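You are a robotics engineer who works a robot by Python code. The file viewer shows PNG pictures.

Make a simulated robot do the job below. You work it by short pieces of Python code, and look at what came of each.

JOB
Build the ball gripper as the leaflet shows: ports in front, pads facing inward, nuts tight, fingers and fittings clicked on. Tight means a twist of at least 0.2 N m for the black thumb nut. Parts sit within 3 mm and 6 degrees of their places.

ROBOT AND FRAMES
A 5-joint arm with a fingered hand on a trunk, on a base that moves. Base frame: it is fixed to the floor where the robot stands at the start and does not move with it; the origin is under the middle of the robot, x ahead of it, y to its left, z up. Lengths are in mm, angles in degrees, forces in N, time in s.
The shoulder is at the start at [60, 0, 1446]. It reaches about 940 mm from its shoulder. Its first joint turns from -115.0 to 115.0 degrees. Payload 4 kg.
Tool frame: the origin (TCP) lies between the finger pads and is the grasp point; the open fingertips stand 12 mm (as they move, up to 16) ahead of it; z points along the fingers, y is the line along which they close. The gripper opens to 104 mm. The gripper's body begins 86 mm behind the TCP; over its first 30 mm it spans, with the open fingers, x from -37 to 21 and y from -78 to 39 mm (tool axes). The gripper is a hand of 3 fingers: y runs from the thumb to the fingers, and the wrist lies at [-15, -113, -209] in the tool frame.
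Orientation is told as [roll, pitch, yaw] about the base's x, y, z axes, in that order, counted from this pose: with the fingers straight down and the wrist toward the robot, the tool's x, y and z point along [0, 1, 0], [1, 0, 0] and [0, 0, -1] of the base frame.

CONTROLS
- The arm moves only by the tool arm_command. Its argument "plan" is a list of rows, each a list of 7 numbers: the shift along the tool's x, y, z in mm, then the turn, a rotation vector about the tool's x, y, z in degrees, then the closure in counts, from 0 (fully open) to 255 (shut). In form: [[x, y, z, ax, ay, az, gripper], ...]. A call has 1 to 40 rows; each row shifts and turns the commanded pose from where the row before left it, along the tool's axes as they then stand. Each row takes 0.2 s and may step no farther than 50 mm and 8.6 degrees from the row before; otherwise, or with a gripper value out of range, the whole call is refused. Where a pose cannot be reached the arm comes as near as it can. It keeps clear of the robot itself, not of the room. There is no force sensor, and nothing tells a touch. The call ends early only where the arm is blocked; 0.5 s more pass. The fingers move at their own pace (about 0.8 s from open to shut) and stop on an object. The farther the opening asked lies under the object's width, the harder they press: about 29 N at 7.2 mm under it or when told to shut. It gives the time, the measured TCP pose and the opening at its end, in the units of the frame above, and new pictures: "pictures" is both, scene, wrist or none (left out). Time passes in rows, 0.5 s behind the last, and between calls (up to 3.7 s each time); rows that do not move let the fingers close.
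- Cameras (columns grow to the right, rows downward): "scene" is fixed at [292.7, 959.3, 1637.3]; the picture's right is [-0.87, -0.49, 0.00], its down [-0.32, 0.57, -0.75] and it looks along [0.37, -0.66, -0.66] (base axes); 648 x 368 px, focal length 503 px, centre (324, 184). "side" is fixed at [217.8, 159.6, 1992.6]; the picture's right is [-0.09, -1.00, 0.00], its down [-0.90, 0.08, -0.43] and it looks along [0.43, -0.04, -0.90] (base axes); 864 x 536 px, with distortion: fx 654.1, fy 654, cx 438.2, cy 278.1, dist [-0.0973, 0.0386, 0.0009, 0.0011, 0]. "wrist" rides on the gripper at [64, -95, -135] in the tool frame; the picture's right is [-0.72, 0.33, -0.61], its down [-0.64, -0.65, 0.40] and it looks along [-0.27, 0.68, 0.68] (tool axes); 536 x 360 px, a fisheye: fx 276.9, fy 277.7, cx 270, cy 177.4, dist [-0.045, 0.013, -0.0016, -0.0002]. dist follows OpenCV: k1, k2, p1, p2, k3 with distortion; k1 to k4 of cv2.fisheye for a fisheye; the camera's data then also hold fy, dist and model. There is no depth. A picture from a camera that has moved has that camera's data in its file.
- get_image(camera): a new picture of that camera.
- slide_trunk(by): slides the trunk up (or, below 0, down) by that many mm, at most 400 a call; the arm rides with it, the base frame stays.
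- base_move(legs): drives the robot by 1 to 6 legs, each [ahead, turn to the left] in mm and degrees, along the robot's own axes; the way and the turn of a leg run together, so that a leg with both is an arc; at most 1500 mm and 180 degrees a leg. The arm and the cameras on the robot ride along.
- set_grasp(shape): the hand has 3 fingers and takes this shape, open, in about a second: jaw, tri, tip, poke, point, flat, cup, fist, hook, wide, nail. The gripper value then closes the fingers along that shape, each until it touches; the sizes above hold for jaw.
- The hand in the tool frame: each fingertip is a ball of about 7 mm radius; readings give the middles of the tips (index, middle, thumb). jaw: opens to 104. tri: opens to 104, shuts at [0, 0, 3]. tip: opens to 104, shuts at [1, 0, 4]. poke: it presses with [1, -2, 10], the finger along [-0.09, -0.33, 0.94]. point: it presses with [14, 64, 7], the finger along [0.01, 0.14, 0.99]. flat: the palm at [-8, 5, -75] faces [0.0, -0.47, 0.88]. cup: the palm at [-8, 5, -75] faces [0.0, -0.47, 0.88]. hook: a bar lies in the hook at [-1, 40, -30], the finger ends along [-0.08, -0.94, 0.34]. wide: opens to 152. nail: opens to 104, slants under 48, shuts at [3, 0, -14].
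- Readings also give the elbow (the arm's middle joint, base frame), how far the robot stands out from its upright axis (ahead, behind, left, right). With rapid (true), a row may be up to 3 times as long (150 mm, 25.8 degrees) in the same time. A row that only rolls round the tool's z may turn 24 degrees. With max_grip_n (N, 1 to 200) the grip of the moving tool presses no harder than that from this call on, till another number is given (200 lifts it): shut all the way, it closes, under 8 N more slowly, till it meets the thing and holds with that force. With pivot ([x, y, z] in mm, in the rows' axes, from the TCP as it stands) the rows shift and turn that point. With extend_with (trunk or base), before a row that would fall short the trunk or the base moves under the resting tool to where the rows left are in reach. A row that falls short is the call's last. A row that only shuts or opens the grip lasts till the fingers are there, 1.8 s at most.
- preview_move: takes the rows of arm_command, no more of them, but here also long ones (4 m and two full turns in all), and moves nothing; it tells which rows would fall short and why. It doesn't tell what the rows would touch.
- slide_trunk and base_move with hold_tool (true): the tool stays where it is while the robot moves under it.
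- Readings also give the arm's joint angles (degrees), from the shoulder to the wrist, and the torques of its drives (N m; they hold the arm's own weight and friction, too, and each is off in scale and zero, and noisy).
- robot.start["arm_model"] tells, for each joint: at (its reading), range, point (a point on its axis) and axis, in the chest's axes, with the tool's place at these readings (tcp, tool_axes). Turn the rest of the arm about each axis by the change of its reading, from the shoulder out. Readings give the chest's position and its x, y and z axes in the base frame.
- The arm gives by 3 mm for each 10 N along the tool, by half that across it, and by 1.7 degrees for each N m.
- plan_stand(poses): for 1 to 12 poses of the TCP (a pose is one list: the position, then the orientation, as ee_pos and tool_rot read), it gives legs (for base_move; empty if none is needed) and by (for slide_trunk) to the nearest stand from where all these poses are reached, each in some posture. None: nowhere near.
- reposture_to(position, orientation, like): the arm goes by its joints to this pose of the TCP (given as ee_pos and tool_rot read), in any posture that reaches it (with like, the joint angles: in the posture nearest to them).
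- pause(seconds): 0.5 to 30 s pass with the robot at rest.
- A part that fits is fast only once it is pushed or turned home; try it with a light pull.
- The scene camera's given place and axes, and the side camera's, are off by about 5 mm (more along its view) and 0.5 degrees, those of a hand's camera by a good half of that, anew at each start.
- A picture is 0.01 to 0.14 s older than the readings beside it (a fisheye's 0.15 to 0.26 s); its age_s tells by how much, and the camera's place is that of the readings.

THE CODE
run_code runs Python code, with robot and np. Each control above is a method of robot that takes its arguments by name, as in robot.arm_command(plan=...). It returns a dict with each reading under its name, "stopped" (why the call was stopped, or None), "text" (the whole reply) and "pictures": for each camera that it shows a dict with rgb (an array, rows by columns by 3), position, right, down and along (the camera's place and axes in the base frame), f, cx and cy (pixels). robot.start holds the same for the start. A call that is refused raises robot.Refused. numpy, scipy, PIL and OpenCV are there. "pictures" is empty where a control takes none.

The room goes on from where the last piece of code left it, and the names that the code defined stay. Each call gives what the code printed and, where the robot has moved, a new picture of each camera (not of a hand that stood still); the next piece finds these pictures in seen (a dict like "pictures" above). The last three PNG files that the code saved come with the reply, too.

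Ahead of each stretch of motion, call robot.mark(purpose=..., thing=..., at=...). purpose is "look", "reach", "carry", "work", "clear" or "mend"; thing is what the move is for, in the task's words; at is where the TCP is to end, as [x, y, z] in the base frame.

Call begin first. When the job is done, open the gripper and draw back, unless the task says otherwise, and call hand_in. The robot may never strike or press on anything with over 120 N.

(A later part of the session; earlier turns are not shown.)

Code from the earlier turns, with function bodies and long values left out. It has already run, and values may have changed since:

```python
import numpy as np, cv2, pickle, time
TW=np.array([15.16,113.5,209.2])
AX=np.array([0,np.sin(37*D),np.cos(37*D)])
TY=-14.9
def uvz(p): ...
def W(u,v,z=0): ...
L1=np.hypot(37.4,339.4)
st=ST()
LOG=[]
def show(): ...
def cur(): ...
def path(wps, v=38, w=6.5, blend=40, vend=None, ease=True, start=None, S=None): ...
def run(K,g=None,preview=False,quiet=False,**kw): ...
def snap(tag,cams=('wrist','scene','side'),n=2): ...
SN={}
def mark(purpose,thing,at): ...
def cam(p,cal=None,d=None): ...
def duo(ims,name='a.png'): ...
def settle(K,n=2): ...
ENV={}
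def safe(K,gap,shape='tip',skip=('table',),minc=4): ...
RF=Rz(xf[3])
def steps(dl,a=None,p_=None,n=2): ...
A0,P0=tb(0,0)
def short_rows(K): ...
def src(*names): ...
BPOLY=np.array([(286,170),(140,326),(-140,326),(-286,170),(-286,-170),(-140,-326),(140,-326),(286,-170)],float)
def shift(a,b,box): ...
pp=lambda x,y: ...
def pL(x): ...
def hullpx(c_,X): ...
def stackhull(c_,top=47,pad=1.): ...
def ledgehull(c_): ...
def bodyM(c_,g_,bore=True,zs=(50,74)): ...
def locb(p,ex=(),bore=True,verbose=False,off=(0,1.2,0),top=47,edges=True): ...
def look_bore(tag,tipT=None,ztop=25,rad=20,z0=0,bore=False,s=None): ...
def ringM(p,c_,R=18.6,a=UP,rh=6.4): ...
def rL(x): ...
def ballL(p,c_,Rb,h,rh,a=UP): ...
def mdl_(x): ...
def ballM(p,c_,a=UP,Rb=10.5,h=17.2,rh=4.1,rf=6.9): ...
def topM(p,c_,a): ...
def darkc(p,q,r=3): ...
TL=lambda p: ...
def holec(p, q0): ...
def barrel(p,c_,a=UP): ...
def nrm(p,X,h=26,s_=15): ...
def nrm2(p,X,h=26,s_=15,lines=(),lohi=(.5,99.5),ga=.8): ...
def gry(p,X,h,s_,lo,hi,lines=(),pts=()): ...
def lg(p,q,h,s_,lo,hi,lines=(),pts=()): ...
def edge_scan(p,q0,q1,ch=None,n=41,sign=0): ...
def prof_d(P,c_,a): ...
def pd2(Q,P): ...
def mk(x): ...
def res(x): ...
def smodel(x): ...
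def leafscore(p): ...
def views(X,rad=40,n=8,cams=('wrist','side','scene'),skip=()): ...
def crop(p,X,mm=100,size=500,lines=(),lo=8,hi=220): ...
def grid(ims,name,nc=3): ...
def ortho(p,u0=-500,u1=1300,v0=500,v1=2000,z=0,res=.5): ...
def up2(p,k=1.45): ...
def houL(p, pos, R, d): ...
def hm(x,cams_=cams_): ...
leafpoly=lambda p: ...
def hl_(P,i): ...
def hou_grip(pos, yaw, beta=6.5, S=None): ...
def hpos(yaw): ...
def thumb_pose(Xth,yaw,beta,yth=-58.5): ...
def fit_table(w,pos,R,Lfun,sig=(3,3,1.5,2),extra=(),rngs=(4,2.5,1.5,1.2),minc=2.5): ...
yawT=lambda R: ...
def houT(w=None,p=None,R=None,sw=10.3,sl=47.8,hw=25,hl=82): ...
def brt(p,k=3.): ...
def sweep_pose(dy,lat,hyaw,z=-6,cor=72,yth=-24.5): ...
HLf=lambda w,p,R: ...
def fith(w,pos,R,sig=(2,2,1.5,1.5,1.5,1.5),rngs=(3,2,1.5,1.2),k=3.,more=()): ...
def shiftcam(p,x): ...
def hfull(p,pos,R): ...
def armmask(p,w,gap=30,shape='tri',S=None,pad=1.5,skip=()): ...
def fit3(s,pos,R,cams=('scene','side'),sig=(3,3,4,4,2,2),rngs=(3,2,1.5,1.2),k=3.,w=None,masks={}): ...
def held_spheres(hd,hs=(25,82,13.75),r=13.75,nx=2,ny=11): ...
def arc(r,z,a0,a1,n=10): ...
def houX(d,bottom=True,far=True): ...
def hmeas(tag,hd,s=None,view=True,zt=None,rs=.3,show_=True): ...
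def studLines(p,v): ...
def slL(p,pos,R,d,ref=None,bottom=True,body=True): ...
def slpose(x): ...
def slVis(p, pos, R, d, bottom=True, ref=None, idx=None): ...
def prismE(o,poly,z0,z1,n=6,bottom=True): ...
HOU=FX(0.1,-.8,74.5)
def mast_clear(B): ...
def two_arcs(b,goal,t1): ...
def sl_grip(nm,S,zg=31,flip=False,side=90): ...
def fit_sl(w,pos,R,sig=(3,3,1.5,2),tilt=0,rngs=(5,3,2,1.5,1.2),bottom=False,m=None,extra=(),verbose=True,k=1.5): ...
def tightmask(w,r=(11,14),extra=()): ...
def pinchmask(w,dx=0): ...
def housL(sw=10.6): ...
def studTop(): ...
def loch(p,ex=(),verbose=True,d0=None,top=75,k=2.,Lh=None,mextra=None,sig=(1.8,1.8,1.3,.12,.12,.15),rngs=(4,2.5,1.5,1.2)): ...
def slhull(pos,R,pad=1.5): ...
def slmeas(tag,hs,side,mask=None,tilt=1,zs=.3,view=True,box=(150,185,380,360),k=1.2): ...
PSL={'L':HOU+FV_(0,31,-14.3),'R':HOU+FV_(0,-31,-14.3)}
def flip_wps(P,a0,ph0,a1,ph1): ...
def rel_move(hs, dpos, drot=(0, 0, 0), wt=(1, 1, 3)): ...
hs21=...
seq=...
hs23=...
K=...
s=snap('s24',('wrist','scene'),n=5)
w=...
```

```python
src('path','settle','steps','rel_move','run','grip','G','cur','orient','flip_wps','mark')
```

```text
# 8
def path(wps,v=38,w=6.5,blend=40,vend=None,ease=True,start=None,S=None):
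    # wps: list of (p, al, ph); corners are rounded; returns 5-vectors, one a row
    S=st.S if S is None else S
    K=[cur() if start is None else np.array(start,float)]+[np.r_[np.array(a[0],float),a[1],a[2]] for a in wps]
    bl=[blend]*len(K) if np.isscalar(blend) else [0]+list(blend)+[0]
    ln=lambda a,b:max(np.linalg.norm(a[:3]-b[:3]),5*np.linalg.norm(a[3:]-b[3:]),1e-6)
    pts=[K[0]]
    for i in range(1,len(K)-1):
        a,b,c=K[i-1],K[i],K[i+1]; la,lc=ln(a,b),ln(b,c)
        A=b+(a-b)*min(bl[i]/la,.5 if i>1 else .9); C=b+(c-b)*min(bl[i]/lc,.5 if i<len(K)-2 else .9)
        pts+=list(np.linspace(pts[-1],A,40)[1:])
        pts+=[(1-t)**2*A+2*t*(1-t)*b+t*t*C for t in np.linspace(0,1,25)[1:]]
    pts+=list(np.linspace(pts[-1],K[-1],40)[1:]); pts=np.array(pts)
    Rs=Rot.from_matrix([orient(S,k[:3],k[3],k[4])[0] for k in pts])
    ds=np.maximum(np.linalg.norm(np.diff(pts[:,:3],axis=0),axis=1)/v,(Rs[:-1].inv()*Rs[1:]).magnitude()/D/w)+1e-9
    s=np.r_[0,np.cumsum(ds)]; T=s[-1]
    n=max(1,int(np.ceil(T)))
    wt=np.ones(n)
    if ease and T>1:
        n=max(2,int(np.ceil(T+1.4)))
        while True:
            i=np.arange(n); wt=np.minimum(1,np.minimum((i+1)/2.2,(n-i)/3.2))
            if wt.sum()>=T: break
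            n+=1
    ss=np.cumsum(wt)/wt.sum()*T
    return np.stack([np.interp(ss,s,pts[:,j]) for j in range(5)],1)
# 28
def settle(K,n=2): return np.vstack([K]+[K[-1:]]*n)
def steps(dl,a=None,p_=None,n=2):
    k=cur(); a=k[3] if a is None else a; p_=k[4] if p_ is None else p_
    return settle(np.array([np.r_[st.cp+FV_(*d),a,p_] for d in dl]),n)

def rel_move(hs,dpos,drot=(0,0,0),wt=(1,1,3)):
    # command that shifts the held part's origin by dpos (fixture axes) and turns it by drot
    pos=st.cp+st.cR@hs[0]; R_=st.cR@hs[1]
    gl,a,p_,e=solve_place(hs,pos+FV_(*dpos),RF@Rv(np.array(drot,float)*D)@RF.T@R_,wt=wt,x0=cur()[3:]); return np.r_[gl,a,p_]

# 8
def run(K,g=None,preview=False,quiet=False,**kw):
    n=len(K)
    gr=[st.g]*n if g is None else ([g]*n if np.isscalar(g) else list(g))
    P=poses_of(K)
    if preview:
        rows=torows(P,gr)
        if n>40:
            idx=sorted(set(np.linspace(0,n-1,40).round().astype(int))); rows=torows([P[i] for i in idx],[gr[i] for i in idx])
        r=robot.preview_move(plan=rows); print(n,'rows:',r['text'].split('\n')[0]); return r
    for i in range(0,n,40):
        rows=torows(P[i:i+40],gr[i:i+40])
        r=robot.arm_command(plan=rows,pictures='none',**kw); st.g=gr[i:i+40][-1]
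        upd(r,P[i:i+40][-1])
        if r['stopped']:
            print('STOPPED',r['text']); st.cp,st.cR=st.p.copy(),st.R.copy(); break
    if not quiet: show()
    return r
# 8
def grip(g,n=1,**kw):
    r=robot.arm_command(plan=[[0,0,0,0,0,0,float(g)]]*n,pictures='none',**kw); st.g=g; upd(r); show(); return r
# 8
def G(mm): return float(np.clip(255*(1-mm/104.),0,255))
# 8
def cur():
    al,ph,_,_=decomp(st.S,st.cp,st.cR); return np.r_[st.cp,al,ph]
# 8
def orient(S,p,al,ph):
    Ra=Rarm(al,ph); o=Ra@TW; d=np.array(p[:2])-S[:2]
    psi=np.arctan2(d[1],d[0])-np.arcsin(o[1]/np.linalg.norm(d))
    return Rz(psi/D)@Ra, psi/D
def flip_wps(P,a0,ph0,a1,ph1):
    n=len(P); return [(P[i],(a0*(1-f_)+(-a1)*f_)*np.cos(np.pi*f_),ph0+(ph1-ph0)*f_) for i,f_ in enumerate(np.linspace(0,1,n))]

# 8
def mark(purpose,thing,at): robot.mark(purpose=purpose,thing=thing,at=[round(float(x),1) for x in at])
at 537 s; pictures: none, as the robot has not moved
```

```python
src('show','safe','short_rows','clear','pathclear','ik','goal_for','PO','pol','travel_for','solve_place','aim','drive','basepose','tb','solve_tau')
```

```text
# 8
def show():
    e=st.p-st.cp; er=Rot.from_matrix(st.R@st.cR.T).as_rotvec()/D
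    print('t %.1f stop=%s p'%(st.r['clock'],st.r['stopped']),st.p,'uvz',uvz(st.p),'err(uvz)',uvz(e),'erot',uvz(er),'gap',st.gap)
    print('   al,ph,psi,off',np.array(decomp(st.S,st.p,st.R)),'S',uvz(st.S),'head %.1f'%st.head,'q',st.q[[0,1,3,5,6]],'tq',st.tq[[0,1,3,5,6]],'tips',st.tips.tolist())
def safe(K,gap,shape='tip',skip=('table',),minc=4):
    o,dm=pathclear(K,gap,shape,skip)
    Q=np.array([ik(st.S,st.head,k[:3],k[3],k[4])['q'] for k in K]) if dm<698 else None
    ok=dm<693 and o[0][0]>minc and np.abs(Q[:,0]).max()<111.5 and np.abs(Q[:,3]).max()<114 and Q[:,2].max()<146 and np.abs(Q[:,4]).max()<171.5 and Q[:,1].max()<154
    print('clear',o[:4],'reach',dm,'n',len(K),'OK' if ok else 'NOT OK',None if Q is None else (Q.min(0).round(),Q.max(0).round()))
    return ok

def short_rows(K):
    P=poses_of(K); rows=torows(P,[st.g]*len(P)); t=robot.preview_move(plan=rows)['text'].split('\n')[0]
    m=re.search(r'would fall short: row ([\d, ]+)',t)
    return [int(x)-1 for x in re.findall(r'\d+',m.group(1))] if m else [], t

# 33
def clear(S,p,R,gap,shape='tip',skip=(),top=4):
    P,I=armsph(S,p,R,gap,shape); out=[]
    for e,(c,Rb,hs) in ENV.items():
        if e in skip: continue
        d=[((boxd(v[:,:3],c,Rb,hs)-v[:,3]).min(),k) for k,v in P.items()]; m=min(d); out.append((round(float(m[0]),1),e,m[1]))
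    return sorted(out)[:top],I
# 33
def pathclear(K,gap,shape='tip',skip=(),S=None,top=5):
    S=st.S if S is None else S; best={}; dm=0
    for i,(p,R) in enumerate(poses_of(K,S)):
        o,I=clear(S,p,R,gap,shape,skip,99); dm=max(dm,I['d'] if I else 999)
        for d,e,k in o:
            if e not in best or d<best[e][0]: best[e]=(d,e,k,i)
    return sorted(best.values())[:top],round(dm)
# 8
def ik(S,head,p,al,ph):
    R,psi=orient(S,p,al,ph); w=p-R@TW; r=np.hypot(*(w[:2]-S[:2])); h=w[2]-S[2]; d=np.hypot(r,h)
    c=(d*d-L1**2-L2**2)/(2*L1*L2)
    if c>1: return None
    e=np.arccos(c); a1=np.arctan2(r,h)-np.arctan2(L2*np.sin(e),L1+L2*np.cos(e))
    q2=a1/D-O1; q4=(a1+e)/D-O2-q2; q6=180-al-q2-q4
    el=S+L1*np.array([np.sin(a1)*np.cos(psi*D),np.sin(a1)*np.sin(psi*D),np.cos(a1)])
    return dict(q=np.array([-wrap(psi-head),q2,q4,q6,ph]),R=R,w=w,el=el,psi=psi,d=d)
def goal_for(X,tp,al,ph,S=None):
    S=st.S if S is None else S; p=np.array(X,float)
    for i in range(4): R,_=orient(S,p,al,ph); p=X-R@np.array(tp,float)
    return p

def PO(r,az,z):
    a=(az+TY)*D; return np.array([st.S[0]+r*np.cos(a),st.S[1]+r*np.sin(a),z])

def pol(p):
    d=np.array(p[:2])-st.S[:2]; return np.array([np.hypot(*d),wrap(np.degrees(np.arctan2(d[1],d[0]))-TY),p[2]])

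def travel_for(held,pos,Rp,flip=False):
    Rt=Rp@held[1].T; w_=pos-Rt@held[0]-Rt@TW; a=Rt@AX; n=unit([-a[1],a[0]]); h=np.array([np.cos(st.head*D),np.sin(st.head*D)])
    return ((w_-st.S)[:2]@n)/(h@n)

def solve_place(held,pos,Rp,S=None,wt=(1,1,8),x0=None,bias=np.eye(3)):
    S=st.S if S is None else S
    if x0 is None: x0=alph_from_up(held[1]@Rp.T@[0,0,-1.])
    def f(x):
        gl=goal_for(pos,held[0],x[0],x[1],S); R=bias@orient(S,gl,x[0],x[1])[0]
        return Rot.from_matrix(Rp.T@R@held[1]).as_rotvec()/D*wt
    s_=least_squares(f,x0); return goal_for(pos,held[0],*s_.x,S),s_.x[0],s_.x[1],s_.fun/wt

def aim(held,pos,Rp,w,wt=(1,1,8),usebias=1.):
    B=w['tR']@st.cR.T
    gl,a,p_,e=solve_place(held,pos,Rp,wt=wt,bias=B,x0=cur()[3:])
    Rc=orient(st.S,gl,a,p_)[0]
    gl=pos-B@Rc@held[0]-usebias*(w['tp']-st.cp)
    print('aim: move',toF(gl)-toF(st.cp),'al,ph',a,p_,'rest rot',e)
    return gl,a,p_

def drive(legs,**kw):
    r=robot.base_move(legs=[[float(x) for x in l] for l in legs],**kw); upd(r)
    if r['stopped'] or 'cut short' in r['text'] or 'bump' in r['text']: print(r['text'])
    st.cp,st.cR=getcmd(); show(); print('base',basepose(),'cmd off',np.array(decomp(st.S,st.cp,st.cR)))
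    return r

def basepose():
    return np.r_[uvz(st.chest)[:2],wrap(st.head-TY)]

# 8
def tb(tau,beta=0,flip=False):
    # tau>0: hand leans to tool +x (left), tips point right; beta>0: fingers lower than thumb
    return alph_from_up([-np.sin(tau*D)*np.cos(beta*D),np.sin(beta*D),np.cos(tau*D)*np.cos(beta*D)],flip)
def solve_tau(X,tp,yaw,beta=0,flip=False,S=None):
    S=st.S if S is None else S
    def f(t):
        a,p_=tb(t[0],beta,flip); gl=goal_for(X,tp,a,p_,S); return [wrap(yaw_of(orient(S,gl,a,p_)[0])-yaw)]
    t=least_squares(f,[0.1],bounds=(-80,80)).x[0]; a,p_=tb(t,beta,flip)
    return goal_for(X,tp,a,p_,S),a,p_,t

at 537 s; pictures: none, as the robot has not moved
```

```python
src('snap','covL','plateL','carry_to_fixture','loch','armsph','mast_clear','drive_clear','leg_clear','two_arcs','s_curve','base_path','arc_end','decomp','Rarm')
for k,v in ENV.items(): print(k,uvz(v[0]).round(1),np.round(v[2],1))
show()
```

```text
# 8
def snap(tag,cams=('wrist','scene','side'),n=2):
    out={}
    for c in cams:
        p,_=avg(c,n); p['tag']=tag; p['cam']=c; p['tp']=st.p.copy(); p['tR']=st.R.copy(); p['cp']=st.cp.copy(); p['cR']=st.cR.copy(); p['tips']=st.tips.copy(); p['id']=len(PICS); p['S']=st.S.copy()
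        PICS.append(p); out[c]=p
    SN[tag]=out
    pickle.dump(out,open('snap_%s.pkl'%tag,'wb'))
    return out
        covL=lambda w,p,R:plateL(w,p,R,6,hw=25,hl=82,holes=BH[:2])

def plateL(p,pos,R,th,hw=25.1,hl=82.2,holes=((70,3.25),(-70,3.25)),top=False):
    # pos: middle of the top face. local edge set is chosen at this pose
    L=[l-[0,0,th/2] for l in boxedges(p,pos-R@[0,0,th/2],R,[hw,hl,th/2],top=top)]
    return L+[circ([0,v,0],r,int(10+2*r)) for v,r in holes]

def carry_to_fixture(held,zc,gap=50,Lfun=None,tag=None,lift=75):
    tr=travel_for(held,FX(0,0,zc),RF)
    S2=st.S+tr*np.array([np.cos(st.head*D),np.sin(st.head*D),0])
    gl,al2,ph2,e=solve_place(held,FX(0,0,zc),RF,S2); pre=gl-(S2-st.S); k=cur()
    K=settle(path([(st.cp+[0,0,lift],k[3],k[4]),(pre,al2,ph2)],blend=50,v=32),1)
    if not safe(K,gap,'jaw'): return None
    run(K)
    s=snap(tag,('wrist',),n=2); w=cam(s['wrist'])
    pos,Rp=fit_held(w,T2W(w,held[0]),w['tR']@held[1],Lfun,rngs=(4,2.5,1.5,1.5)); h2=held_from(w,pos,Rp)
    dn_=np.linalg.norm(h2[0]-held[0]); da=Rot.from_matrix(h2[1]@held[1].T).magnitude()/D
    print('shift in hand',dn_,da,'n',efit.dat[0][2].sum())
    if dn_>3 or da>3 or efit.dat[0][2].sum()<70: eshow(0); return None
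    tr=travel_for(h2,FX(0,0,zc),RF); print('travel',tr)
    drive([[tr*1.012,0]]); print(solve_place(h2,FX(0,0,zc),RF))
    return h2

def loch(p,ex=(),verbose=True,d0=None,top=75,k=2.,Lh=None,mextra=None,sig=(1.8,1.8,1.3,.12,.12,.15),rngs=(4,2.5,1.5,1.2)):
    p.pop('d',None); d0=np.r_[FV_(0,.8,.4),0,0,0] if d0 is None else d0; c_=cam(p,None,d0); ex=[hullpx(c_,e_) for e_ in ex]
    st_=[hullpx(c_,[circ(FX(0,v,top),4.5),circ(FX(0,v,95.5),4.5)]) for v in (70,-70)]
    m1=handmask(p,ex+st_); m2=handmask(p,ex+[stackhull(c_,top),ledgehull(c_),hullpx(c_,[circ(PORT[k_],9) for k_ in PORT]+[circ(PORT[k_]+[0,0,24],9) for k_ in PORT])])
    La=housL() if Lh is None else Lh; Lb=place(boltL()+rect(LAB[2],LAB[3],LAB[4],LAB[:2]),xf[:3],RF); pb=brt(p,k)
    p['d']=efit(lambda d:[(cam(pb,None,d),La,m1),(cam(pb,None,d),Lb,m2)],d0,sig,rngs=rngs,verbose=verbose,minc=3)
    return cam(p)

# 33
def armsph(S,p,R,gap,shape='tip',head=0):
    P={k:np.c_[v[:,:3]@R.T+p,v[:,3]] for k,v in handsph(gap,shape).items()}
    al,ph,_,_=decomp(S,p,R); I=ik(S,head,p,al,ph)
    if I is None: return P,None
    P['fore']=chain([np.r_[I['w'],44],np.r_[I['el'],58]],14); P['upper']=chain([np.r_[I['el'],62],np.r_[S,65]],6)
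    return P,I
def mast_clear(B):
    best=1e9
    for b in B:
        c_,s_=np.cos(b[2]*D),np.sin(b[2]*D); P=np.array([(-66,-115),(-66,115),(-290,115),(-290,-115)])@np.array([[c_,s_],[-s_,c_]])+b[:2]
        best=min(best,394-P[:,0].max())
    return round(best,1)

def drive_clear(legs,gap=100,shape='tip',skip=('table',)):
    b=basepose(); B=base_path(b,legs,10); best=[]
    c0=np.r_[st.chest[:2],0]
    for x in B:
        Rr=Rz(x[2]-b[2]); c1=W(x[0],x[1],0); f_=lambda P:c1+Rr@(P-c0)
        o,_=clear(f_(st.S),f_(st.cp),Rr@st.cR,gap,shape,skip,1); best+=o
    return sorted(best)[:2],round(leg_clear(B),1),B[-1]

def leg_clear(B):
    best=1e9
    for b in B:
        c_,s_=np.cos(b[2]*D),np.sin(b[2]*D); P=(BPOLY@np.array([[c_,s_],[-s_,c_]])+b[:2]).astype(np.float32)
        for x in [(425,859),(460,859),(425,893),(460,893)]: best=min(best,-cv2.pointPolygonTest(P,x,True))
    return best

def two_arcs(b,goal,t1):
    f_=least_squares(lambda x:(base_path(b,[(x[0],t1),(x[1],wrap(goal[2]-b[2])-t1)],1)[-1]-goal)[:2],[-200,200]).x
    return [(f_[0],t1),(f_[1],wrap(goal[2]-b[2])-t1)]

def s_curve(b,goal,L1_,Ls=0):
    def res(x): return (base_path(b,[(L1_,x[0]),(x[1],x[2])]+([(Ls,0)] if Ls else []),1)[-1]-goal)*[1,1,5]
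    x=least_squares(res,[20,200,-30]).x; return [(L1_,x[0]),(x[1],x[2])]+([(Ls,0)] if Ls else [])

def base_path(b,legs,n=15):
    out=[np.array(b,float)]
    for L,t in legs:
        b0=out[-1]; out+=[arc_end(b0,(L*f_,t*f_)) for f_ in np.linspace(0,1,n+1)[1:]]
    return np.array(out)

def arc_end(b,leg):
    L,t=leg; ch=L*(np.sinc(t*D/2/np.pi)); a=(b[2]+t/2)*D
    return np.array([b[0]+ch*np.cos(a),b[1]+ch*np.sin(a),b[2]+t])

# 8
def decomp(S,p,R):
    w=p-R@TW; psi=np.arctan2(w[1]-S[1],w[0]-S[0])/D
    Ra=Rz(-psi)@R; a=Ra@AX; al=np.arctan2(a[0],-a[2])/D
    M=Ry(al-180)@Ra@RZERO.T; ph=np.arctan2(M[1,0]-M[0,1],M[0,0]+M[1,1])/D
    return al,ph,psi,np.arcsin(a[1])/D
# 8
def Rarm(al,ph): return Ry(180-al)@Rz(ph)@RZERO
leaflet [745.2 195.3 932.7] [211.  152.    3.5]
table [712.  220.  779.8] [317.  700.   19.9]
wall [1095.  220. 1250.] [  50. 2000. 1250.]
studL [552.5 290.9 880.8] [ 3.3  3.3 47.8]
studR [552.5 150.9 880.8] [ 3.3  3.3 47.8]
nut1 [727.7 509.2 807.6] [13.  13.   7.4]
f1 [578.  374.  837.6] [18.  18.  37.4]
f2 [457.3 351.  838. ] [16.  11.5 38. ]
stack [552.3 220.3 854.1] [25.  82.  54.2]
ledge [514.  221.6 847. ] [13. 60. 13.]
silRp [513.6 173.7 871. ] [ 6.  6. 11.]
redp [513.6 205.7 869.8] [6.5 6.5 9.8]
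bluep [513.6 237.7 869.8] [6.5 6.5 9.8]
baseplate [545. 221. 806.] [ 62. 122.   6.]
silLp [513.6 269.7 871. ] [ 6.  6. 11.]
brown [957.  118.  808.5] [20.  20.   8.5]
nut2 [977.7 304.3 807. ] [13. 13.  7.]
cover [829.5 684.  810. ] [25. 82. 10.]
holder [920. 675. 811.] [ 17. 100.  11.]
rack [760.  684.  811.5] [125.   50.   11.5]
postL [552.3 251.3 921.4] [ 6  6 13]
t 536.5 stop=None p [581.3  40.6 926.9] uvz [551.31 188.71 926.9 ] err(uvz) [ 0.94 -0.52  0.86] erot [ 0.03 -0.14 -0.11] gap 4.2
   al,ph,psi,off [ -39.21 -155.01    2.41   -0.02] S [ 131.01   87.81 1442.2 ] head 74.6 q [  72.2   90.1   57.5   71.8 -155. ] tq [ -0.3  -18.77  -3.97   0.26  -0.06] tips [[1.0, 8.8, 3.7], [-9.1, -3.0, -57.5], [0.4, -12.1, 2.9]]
at 537 s; pictures: none, as the robot has not moved
```

```python
from PIL import Image
for c in ['scene','side','wrist']:
    r=robot.get_image(camera=c)
    im=r['pictures'][c]['rgb']
    Image.fromarray(im).resize((im.shape[1]*2,im.shape[0]*2),Image.LANCZOS).save('/tmp/n1_%s.png'%c)
import os; print(os.getcwd())
```

```text
/workdir/runs/start0
at 537 s; pictures: n1_scene.png, n1_side.png, n1_wrist.png
```

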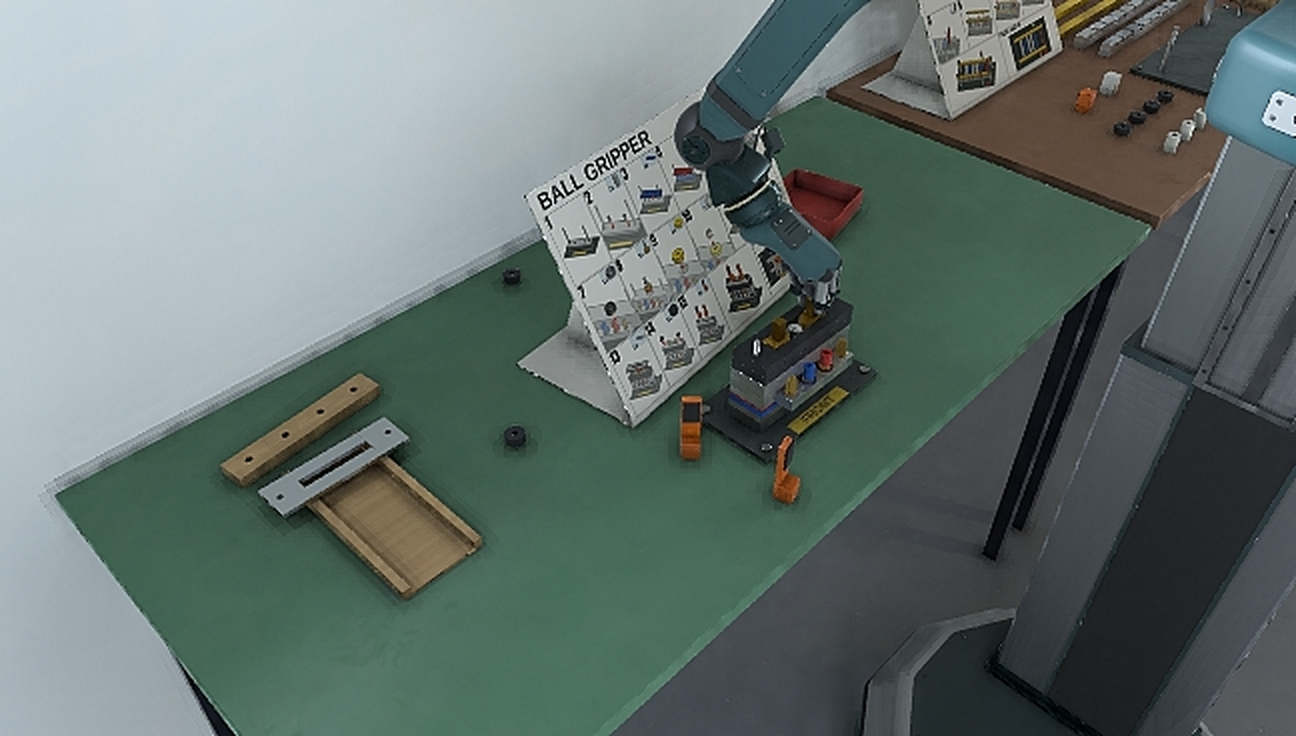

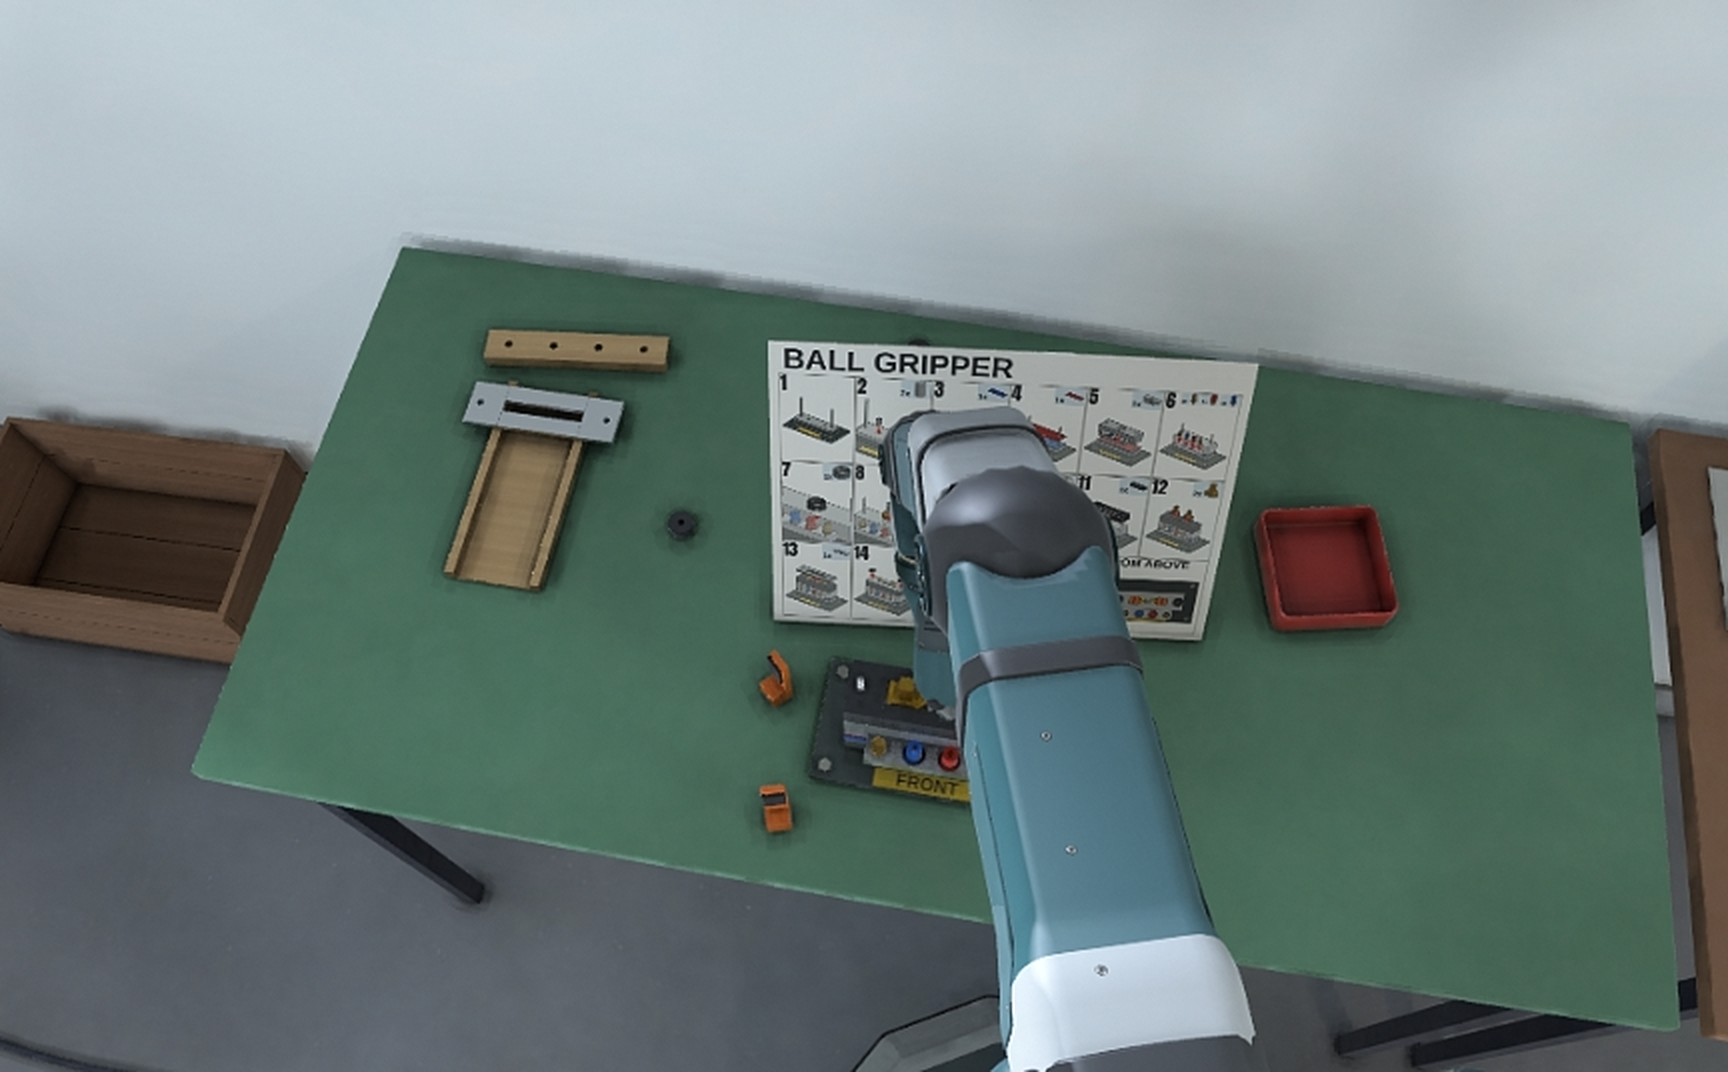

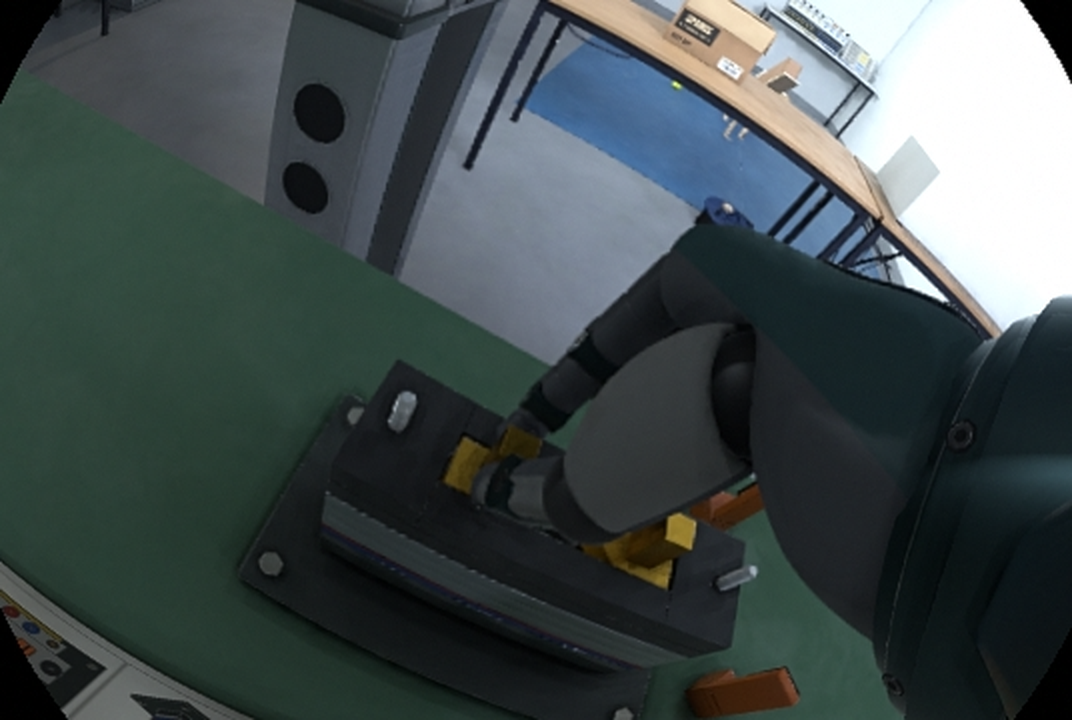

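```python
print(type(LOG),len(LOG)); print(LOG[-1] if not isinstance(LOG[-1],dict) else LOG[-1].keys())
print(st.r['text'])
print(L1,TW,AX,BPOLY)
src('trunk','upd','handsph')
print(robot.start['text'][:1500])
```

```text
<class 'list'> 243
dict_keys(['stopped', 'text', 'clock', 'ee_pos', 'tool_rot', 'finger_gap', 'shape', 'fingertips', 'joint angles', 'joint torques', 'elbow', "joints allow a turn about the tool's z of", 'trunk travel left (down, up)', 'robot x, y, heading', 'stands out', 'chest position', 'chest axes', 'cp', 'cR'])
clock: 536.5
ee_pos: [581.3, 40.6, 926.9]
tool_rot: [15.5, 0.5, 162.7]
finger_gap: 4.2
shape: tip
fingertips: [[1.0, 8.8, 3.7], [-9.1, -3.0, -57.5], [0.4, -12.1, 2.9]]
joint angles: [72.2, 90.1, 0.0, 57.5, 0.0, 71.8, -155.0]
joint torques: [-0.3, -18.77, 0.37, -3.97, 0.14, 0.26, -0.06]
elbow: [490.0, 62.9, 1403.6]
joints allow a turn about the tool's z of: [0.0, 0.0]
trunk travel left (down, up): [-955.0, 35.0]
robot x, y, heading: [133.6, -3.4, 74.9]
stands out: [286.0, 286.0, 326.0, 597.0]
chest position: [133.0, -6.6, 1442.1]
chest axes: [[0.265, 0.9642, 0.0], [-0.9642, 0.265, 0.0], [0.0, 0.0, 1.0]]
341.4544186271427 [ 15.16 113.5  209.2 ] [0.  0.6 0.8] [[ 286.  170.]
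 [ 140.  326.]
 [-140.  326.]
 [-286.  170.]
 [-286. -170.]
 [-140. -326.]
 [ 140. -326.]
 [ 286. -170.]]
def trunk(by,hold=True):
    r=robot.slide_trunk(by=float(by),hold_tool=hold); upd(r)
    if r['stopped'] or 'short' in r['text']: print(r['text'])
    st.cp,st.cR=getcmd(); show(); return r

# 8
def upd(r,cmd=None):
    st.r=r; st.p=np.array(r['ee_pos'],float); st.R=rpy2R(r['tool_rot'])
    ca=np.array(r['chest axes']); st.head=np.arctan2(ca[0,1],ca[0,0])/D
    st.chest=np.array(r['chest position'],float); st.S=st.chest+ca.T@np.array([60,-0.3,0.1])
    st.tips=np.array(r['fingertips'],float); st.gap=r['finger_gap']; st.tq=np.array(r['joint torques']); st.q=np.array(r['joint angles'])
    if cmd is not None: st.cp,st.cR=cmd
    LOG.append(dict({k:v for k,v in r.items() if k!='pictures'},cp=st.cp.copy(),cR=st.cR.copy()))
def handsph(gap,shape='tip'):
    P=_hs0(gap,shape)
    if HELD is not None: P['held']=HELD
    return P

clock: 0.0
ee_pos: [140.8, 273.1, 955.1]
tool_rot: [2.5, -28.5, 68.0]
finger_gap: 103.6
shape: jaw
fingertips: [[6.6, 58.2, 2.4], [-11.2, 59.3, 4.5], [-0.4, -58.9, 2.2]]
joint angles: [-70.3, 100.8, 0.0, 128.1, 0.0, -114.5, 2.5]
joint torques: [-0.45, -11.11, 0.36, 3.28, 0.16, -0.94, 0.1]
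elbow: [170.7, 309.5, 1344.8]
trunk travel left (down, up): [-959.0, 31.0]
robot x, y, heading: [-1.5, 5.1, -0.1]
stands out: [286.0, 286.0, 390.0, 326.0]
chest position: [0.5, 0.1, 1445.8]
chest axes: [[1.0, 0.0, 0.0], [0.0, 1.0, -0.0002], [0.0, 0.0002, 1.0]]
at 537 s; pictures: none, as the robot has not moved
```

```python
for i,l in enumerate(LOG[:75]):
    print(i,l['clock'],uvz(np.array(l['ee_pos'])).round(0),l['shape'],l['finger_gap'],'ch',uvz(np.array(l['chest position'])).round(0),round(l['robot x, y, heading'][2]-TY),np.array(l['joint angles'])[[0,1,3,5,6]],l['joint torques'][5])
```

```text
0 0.0 [ 66. 300. 955.] jaw 103.6 ch [   0.    0. 1446.] 15 [ -70.3  100.8  128.1 -114.5    2.5] -0.94
1 0.9 [ 66. 300. 955.] tip 103.0 ch [   0.    0. 1446.] 15 [ -70.3  100.8  128.1 -114.5    2.5] -0.87
2 5.4 [523.  89. 947.] tip 48.1 ch [   1.   -0. 1446.] 15 [  7.8  72.7 109.6 -39.2   0.2] -0.66
3 8.1 [ 565. -229.  866.] tip 39.5 ch [   1.   -0. 1446.] 15 [ 42.2  88.9  79.5 -25.2  -0.1] -0.69
4 9.6 [ 561. -231.  817.] tip 29.4 ch [   1.   -0. 1446.] 15 [ 42.5  97.7  69.4 -23.9  -0.3] -0.6
5 11.7 [ 624. -218.  816.] tip 29.4 ch [   1.   -0. 1446.] 15 [ 38.8 102.6  53.9 -13.3   0.1] -0.65
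6 13.4 [ 623. -218.  816.] tip 2.9 ch [   1.   -0. 1446.] 15 [ 38.8 102.6  53.9 -13.4   0.1] -0.63
7 17.4 [552. 255. 880.] tip 2.5 ch [   1.    0. 1446.] 15 [ -9.3  86.   84.6 -27.4   0. ] -0.65
8 17.9 [552. 255. 880.] tip 2.5 ch [   1.    0. 1446.] 15 [ -9.3  85.9  84.7 -27.5   0. ] -0.52
9 19.5 [555. 255. 851.] tip 2.5 ch [   1.    0. 1446.] 15 [ -9.2  91.1  78.7 -26.6   0. ] -0.66
10 20.8 [554. 257. 847.] tip 2.3 ch [   0.   -0. 1446.] 15 [ -9.4  91.8  78.  -26.8   0.1] -0.21
11 21.7 [554. 257. 847.] tip 2.3 ch [   0.   -0. 1446.] 15 [ -9.4  91.9  78.  -26.9   0.1] 0.08
12 23.6 [551. 257. 848.] tip 22.8 ch [   1.    0. 1446.] 15 [ -9.5  91.4  78.6 -26.9   0.2] -0.61
13 26.2 [593. 357. 965.] tip 31.3 ch [   1.    0. 1446.] 15 [-16.3 101.7  17.3  57.   -0.2] -0.06
14 33.3 [591. 366. 965.] tip 31.3 ch [ 131.   99. 1446.] 60 [34.8 71.6 86.7 17.5 -6.8] -0.08
15 36.0 [711. 449. 816.] tip 29.1 ch [ 131.   99. 1446.] 60 [ 31.9 104.1  49.6 -11.4 -13.2] -0.56
16 37.7 [711. 449. 815.] tip 4.7 ch [ 131.   99. 1446.] 60 [ 31.9 104.1  49.6 -11.4 -13.2] -0.62
17 41.7 [550. 182. 857.] tip 5.4 ch [ 131.   99. 1446.] 60 [ 56.1  88.5 107.5 -53.6 -13.2] -0.69
18 43.4 [552. 182. 847.] tip 4.3 ch [ 131.  100. 1446.] 60 [ 56.1  90.2 105.5 -53.3 -13.2] -0.31
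19 45.3 [553. 182. 849.] tip 26.1 ch [ 131.  100. 1446.] 60 [ 56.3  89.9 105.7 -53.3 -13.4] -0.62
20 47.1 [558. 189. 970.] tip 26.0 ch [ 131.  100. 1446.] 60 [ 56.3  68.9 124.5 -50.6   0.1] -0.56
21 48.0 [557. 189. 970.] jaw 99.8 ch [ 131.  100. 1446.] 60 [ 56.3  69.  124.5 -50.6   0. ] -0.74
22 52.1 [485. 891. 971.] jaw 101.8 ch [ 160.  599. 1446.] 90 [ 56.3  68.9 124.5 -50.4   0. ] -0.72
23 54.9 [671. 685. 877.] jaw 58.2 ch [ 160.  600. 1446.] 90 [ 88.6  84.8  92.5 -34.3   0.9] -0.73
24 56.5 [672. 684. 819.] jaw 64.6 ch [ 160.  600. 1446.] 90 [ 88.7  94.8  81.1 -32.9   0.8] -0.72
25 57.8 [672. 684. 819.] jaw 45.1 ch [ 159.  600. 1446.] 90 [ 88.7  94.8  81.1 -32.9   0.8] -0.78
26 59.8 [558. 682. 968.] jaw 38.7 ch [ 159.  600. 1446.] 90 [ 88.7  69.4 124.1 -50.7   0.9] -0.77
27 62.7 [554. 223. 967.] jaw 38.5 ch [ 155.  144. 1446.] 89 [ 88.7  69.4 124.2 -50.6   0.9] -0.82
28 64.1 [554. 222. 938.] jaw 38.5 ch [ 153.  144. 1447.] 89 [ 88.7  74.3 119.6 -50.5   0.2] -0.81
29 65.2 [556. 221. 936.] jaw 37.9 ch [ 153.  144. 1447.] 89 [ 88.9  74.8 118.9 -50.3  -0.3] -0.8
30 66.2 [556. 221. 935.] jaw 37.9 ch [ 153.  144. 1447.] 89 [ 89.   74.9 118.9 -50.3  -0.3] -0.8
31 67.5 [555. 222. 932.] jaw 38.1 ch [ 153.  144. 1447.] 89 [ 88.7  75.4 118.8 -50.8  -0.1] -0.46
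32 68.6 [555. 223. 922.] jaw 38.1 ch [ 153.  144. 1447.] 89 [ 88.8  77.2 117.1 -50.9  -0.1] -0.83
33 71.1 [554. 222. 842.] jaw 37.9 ch [ 153.  144. 1447.] 89 [ 88.8  90.6 103.5 -50.8  -0.1] -0.81
34 73.0 [554. 223. 840.] jaw 64.9 ch [ 153.  144. 1447.] 89 [ 88.8  90.9 103.4 -50.8  -0.1] -0.64
35 74.5 [557. 222. 960.] jaw 65.2 ch [ 153.  144. 1446.] 89 [ 88.8  70.9 122.3 -50.1  -0.1] -0.55
36 77.5 [562. 681. 958.] jaw 65.2 ch [ 160.  602. 1445.] 89 [ 88.8  70.9 122.3 -50.1  -0.1] -0.66
37 79.8 [749. 685. 841.] jaw 65.2 ch [ 161.  601. 1447.] 89 [ 88.4  95.3  67.5 -19.6   0.8] -0.66
38 81.1 [749. 683. 819.] jaw 65.2 ch [ 161.  601. 1447.] 89 [ 88.6  99.4  62.4 -18.7   0.7] -0.69
39 82.4 [749. 683. 819.] jaw 43.7 ch [ 161.  601. 1447.] 89 [ 88.6  99.4  62.5 -18.7   0.7] -0.64
40 85.0 [559. 682. 961.] jaw 41.7 ch [ 161.  601. 1447.] 89 [ 88.5  70.7 123.2 -51.2   0.8] -0.64
41 88.1 [556. 226. 960.] jaw 41.2 ch [ 159.  138. 1447.] 90 [ 88.4  70.6 123.2 -51.    0.8] -0.67
42 89.6 [553. 223. 936.] jaw 41.2 ch [ 158.  140. 1447.] 90 [ 89.   75.1 120.1 -52.4   0.8] -0.58
43 91.3 [554. 222. 932.] jaw 40.7 ch [ 158.  140. 1447.] 90 [ 89.1  76.3 119.1 -52.9   0. ] -0.59
44 92.4 [554. 222. 923.] jaw 40.4 ch [ 158.  140. 1447.] 90 [ 89.   77.6 117.8 -52.9   0.2] -0.77
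45 94.0 [551. 223. 906.] jaw 27.4 ch [ 158.  139. 1446.] 90 [ 88.8  80.2 115.6 -52.7   0.1] -2.73
46 96.2 [555. 226. 908.] jaw 64.9 ch [ 159.  140. 1447.] 90 [ 88.6  80.  115.5 -53.    0.2] -0.63
47 97.5 [545. 235. 970.] jaw 69.0 ch [ 159.  140. 1447.] 90 [ 86.1  70.  126.  -54.9 -10.2] -0.71
48 99.6 [545. 235. 970.] jaw 69.0 ch [ 158.  140. 1344.] 90 [ 86.1  50.1 138.3 -47.4 -10.1] -0.74
49 101.6 [547. -35. 969.] jaw 69.0 ch [ 160. -132. 1344.] 90 [ 86.1  50.2 138.2 -47.4 -10.1] -0.62
50 106.0 [516. 514. 865.] jaw 69.0 ch [ 158. -132. 1345.] 90 [ 31.7  83.2  63.   -5.1 -20.7] -0.68
51 107.4 [516. 514. 832.] jaw 69.0 ch [ 158. -132. 1345.] 90 [ 31.7  89.   57.   -4.8 -20.6] -0.71
52 108.9 [516. 515. 832.] jaw 44.0 ch [ 158. -132. 1345.] 90 [ 31.7  88.9  57.1  -4.8 -20.7] -0.59
53 111.3 [516. 514. 861.] jaw 36.9 ch [ 160. -133. 1345.] 90 [ 31.7  83.5  63.2  -5.7 -20.6] -1.53
54 117.7 [ 556. -184.  988.] jaw 36.4 ch [ 160. -133. 1344.] 90 [106.2  46.1 135.8 -40.2 -21.3] -1.51
55 120.4 [554. 242. 988.] jaw 36.8 ch [ 155.  291. 1345.] 91 [106.3  46.1 135.8 -40.2 -21.3] -1.37
56 122.0 [555. 222. 966.] jaw 36.8 ch [ 155.  292. 1345.] 91 [108.8  50.7 132.8 -42.4 -22.1] -1.46
57 124.2 [554. 224. 956.] jaw 36.5 ch [ 155.  292. 1345.] 91 [108.6  52.6 131.9 -43.5 -22. ] -1.49
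58 126.0 [555. 223. 921.] jaw 36.5 ch [ 155.  292. 1345.] 91 [108.6  59.5 127.9 -46.3 -22.1] -1.63
59 128.3 [553. 224. 879.] jaw 37.2 ch [ 155.  292. 1345.] 91 [108.6  67.1 123.1 -49.2 -22.1] -0.14
60 129.8 [553. 221. 878.] jaw 66.5 ch [ 155.  292. 1345.] 91 [108.8  67.1 123.1 -49.1 -22.2] -0.63
61 131.6 [553. 223. 979.] jaw 66.5 ch [ 154.  291. 1444.] 91 [108.8  67.3 123.  -49.1 -22.2] -0.58
62 132.5 [552. 223. 979.] tip 98.0 ch [ 154.  291. 1444.] 91 [108.8  67.2 123.  -49.1 -22.2] -0.61
63 137.6 [374. 127. 978.] tip 98.0 ch [ 415.  529. 1446.] 5 [108.8  67.2 123.  -49.1 -22.2] -0.54
64 164.8 [928. 596. 873.] tip 35.0 ch [ 417.  530. 1445.] 5 [ -1.2  84.7 101.3 -42.9  -0.1] -0.67
65 166.1 [926. 597. 833.] tip 30.0 ch [ 417.  530. 1445.] 5 [ -1.4  91.5  94.4 -42.7   0. ] -0.63
66 167.8 [926. 596. 833.] tip 9.2 ch [ 417.  530. 1445.] 5 [ -1.4  91.5  94.3 -42.7   0. ] -0.62
67 173.2 [512. 177. 901.] tip 9.4 ch [ 417.  530. 1445.] 5 [ 91.4  82.3 119.4 -58.6   0.2] -0.67
68 174.1 [510. 175. 890.] tip 9.4 ch [ 417.  530. 1445.] 5 [ 91.9  83.9 117.6 -58.4  -0.2] -0.65
69 175.4 [510. 174. 884.] tip 9.8 ch [ 416.  530. 1445.] 5 [ 91.9  85.1 116.2 -58.4  -0.2] 0.09
70 176.3 [510. 175. 882.] tip 9.4 ch [ 417.  530. 1446.] 5 [ 91.7  85.5 115.8 -58.5   0. ] 1.16
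71 177.6 [510. 175. 884.] tip 4.2 ch [ 417.  530. 1444.] 5 [ 91.8  85.  116.6 -58.6  -0.1] -0.72
72 180.0 [511. 176. 881.] tip 8.5 ch [ 417.  530. 1444.] 5 [ 91.6  85.5 115.9 -58.4   0.1] -0.59
73 181.7 [520. 180. 887.] tip 12.3 ch [ 417.  530. 1444.] 5 [ 90.3  84.7 117.3 -58.9  -0.1] -0.6
74 182.8 [520. 180. 887.] tip 5.3 ch [ 417.  530. 1444.] 5 [ 90.3  84.7 117.3 -58.9  -0.1] -0.63
at 537 s; pictures: none, as the robot has not moved
```

```python
for i in [24,25,26,33,38,39,40,44,45,52,53,59]:
    print(i,LOG[i]['finger_gap'],LOG[i]['fingertips'],LOG[i]['tool_rot'],uvz(np.array(LOG[i]['ee_pos'])))
print([(k,round(float(np.linalg.norm(v['wrist']['tp']-W(829.5,684,819))))) for k,v in SN.items() if 'wrist' in v and np.linalg.norm(v['wrist']['tp']-W(829.5,684,819))<250])
src('crop','lg','views','fit_table','fit_held','held_from','efit','cam','handmask','_hs0')
```

```text
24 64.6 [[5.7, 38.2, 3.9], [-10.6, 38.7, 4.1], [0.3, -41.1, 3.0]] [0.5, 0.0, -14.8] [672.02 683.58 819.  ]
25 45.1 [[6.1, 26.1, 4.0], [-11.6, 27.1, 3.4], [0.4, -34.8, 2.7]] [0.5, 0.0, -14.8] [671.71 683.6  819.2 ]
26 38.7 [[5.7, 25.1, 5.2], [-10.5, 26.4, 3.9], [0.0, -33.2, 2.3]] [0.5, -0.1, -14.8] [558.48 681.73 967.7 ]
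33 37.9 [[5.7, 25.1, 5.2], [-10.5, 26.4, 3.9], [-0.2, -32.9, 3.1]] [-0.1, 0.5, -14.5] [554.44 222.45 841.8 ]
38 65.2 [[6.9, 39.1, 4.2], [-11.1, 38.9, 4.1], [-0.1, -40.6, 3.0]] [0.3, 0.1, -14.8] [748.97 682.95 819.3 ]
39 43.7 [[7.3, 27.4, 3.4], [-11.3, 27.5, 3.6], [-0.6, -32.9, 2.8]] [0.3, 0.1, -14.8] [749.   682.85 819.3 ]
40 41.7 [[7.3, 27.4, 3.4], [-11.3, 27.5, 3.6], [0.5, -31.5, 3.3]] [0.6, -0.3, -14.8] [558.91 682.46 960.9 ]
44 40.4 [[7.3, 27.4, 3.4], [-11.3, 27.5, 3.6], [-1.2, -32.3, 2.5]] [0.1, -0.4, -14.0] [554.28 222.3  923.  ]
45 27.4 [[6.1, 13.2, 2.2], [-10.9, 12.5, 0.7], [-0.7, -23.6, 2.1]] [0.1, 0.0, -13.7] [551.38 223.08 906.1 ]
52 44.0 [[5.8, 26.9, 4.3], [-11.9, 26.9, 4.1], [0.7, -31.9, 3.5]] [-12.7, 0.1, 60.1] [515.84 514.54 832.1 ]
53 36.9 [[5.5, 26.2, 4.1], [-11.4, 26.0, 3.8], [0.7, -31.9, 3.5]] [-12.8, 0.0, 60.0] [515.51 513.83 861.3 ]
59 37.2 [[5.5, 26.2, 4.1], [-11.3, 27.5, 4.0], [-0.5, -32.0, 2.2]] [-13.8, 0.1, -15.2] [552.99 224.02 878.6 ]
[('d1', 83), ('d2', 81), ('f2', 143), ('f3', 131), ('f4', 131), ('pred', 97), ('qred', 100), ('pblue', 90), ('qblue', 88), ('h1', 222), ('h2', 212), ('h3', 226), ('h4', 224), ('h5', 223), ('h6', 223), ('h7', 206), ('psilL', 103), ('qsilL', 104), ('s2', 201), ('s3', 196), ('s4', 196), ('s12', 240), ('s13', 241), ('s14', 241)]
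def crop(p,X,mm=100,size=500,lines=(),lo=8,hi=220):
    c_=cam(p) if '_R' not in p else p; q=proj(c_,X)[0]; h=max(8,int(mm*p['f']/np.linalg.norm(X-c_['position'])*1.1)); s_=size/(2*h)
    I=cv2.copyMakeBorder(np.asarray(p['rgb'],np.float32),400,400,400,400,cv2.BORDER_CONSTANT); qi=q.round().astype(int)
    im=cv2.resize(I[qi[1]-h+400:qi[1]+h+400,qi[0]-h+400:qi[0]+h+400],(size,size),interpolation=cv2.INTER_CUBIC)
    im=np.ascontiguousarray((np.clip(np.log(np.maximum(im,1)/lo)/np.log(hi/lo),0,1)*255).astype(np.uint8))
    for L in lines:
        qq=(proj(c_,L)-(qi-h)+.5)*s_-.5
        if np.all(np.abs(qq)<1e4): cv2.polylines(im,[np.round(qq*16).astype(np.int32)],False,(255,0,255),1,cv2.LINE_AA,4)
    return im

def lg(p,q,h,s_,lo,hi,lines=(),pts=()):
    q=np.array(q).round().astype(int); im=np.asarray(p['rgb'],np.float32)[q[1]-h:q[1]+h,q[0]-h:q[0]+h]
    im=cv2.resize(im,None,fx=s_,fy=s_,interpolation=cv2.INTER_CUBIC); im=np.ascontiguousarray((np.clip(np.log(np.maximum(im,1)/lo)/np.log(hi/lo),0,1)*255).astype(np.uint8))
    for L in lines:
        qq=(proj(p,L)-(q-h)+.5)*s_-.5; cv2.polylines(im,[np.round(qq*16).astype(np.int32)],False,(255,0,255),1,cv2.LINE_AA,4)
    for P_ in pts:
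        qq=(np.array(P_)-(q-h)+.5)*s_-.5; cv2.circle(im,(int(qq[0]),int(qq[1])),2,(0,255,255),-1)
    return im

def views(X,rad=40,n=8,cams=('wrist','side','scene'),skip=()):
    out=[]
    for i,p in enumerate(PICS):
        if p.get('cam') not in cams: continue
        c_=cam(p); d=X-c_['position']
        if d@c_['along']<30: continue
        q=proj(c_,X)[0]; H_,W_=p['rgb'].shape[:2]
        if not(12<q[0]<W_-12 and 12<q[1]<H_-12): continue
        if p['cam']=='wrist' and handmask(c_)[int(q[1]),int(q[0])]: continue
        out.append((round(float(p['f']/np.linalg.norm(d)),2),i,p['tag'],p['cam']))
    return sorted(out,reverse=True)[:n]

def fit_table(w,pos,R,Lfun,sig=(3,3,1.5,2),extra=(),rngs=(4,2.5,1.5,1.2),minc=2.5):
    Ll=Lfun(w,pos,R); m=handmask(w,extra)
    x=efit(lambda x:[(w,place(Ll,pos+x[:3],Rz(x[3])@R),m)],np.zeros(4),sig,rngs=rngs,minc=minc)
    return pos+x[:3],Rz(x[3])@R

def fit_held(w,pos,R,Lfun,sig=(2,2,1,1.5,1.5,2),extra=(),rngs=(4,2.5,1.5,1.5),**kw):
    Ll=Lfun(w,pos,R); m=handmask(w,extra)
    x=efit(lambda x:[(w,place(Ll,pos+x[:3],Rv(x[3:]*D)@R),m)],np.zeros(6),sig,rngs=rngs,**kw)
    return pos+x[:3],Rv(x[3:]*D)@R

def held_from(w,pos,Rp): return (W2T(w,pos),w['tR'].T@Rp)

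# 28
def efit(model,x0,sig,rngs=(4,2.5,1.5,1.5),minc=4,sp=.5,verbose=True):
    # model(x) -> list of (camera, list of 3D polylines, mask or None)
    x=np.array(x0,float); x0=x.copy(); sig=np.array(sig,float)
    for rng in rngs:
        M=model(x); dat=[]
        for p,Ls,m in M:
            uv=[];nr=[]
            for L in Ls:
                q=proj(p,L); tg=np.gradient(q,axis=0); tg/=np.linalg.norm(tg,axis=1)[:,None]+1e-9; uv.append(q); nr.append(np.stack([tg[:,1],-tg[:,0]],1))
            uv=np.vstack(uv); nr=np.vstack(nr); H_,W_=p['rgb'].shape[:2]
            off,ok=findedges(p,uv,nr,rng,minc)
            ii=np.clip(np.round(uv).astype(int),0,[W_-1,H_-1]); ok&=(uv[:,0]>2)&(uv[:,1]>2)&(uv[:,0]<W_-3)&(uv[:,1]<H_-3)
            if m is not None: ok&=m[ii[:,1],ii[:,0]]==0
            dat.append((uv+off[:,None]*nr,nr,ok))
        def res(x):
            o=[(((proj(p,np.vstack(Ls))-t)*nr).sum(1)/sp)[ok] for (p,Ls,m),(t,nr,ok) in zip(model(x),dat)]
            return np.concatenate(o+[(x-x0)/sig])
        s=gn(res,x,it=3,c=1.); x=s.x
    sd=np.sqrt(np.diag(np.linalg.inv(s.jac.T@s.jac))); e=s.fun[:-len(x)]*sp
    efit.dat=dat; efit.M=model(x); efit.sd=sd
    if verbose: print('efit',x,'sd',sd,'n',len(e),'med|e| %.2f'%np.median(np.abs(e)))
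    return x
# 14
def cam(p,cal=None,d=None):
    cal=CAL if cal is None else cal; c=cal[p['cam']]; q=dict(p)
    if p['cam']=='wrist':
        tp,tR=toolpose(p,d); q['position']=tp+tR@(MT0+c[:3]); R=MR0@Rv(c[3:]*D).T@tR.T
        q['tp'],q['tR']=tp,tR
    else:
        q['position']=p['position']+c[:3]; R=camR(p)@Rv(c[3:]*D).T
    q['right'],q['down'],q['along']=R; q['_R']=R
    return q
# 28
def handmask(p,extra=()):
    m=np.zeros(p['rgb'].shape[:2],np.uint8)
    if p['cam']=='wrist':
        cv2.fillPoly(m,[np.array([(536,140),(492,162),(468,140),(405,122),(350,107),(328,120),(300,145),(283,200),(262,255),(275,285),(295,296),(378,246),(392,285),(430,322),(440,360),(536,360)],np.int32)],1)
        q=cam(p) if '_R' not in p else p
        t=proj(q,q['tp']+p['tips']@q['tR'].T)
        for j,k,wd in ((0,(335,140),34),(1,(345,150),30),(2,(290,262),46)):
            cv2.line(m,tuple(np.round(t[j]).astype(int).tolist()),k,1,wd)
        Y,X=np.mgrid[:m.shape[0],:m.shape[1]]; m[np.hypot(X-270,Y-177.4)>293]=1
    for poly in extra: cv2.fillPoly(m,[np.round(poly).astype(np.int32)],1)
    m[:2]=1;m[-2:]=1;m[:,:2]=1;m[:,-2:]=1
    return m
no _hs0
at 537 s; pictures: none, as the robot has not moved
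```

```python
HELD=None
ENV['postR']=(PSL['R']+[0,0,28],RF,np.array([6,6,13.]))
k=cur(); print(k,uvz(k[:3]))
Pp=[W(*x) for x in np.linspace((545,182,982),(535,110,990),9)]
wps=[(st.cp+[0,0,35],k[3],k[4])]+flip_wps(Pp,k[3],k[4],A0,P0)
K=path(wps,v=30,w=8,blend=15)
K=np.vstack([[k]*2,K])
print(len(K)); ok=safe(K[5:],30,'tip',skip=('table',)); print(short_rows(K))
for kk in K[::3]: print(uvz(kk[:3]).round(0),kk[3:].round(1))
```

```text
[ 580.52   41.35  926.04  -39.35 -155.02] [550.37 189.23 926.04]
30
clear [(31.9, 'postR', 'index', 8), (33.7, 'studR', 'index', 11), (52.0, 'stack', 'index', 9), (67.3, 'postL', 'index', 9)] reach 608 n 25 OK (array([  73.,   61.,   71.,  -48., -143.]), array([ 89.,  79., 127.,  67.,   0.]))
([], 'every row is in reach')
[550. 189. 926.] [ -39.4 -155. ]
[549. 187. 965.] [ -39.4 -155. ]
[544. 173. 983.] [ -35.9 -135.7]
[542. 164. 984.] [ -26.7 -115.2]
[541. 155. 985.] [-14.6 -96.7]
[540. 147. 986.] [ -1.4 -79.4]
[539. 139. 987.] [ 11.4 -62.3]
[538. 131. 988.] [ 22.9 -44.6]
[537. 122. 989.] [ 31.8 -25.9]
[535. 113. 990.] [36.2 -6.4]
at 537 s; pictures: scene, wrist, side
```

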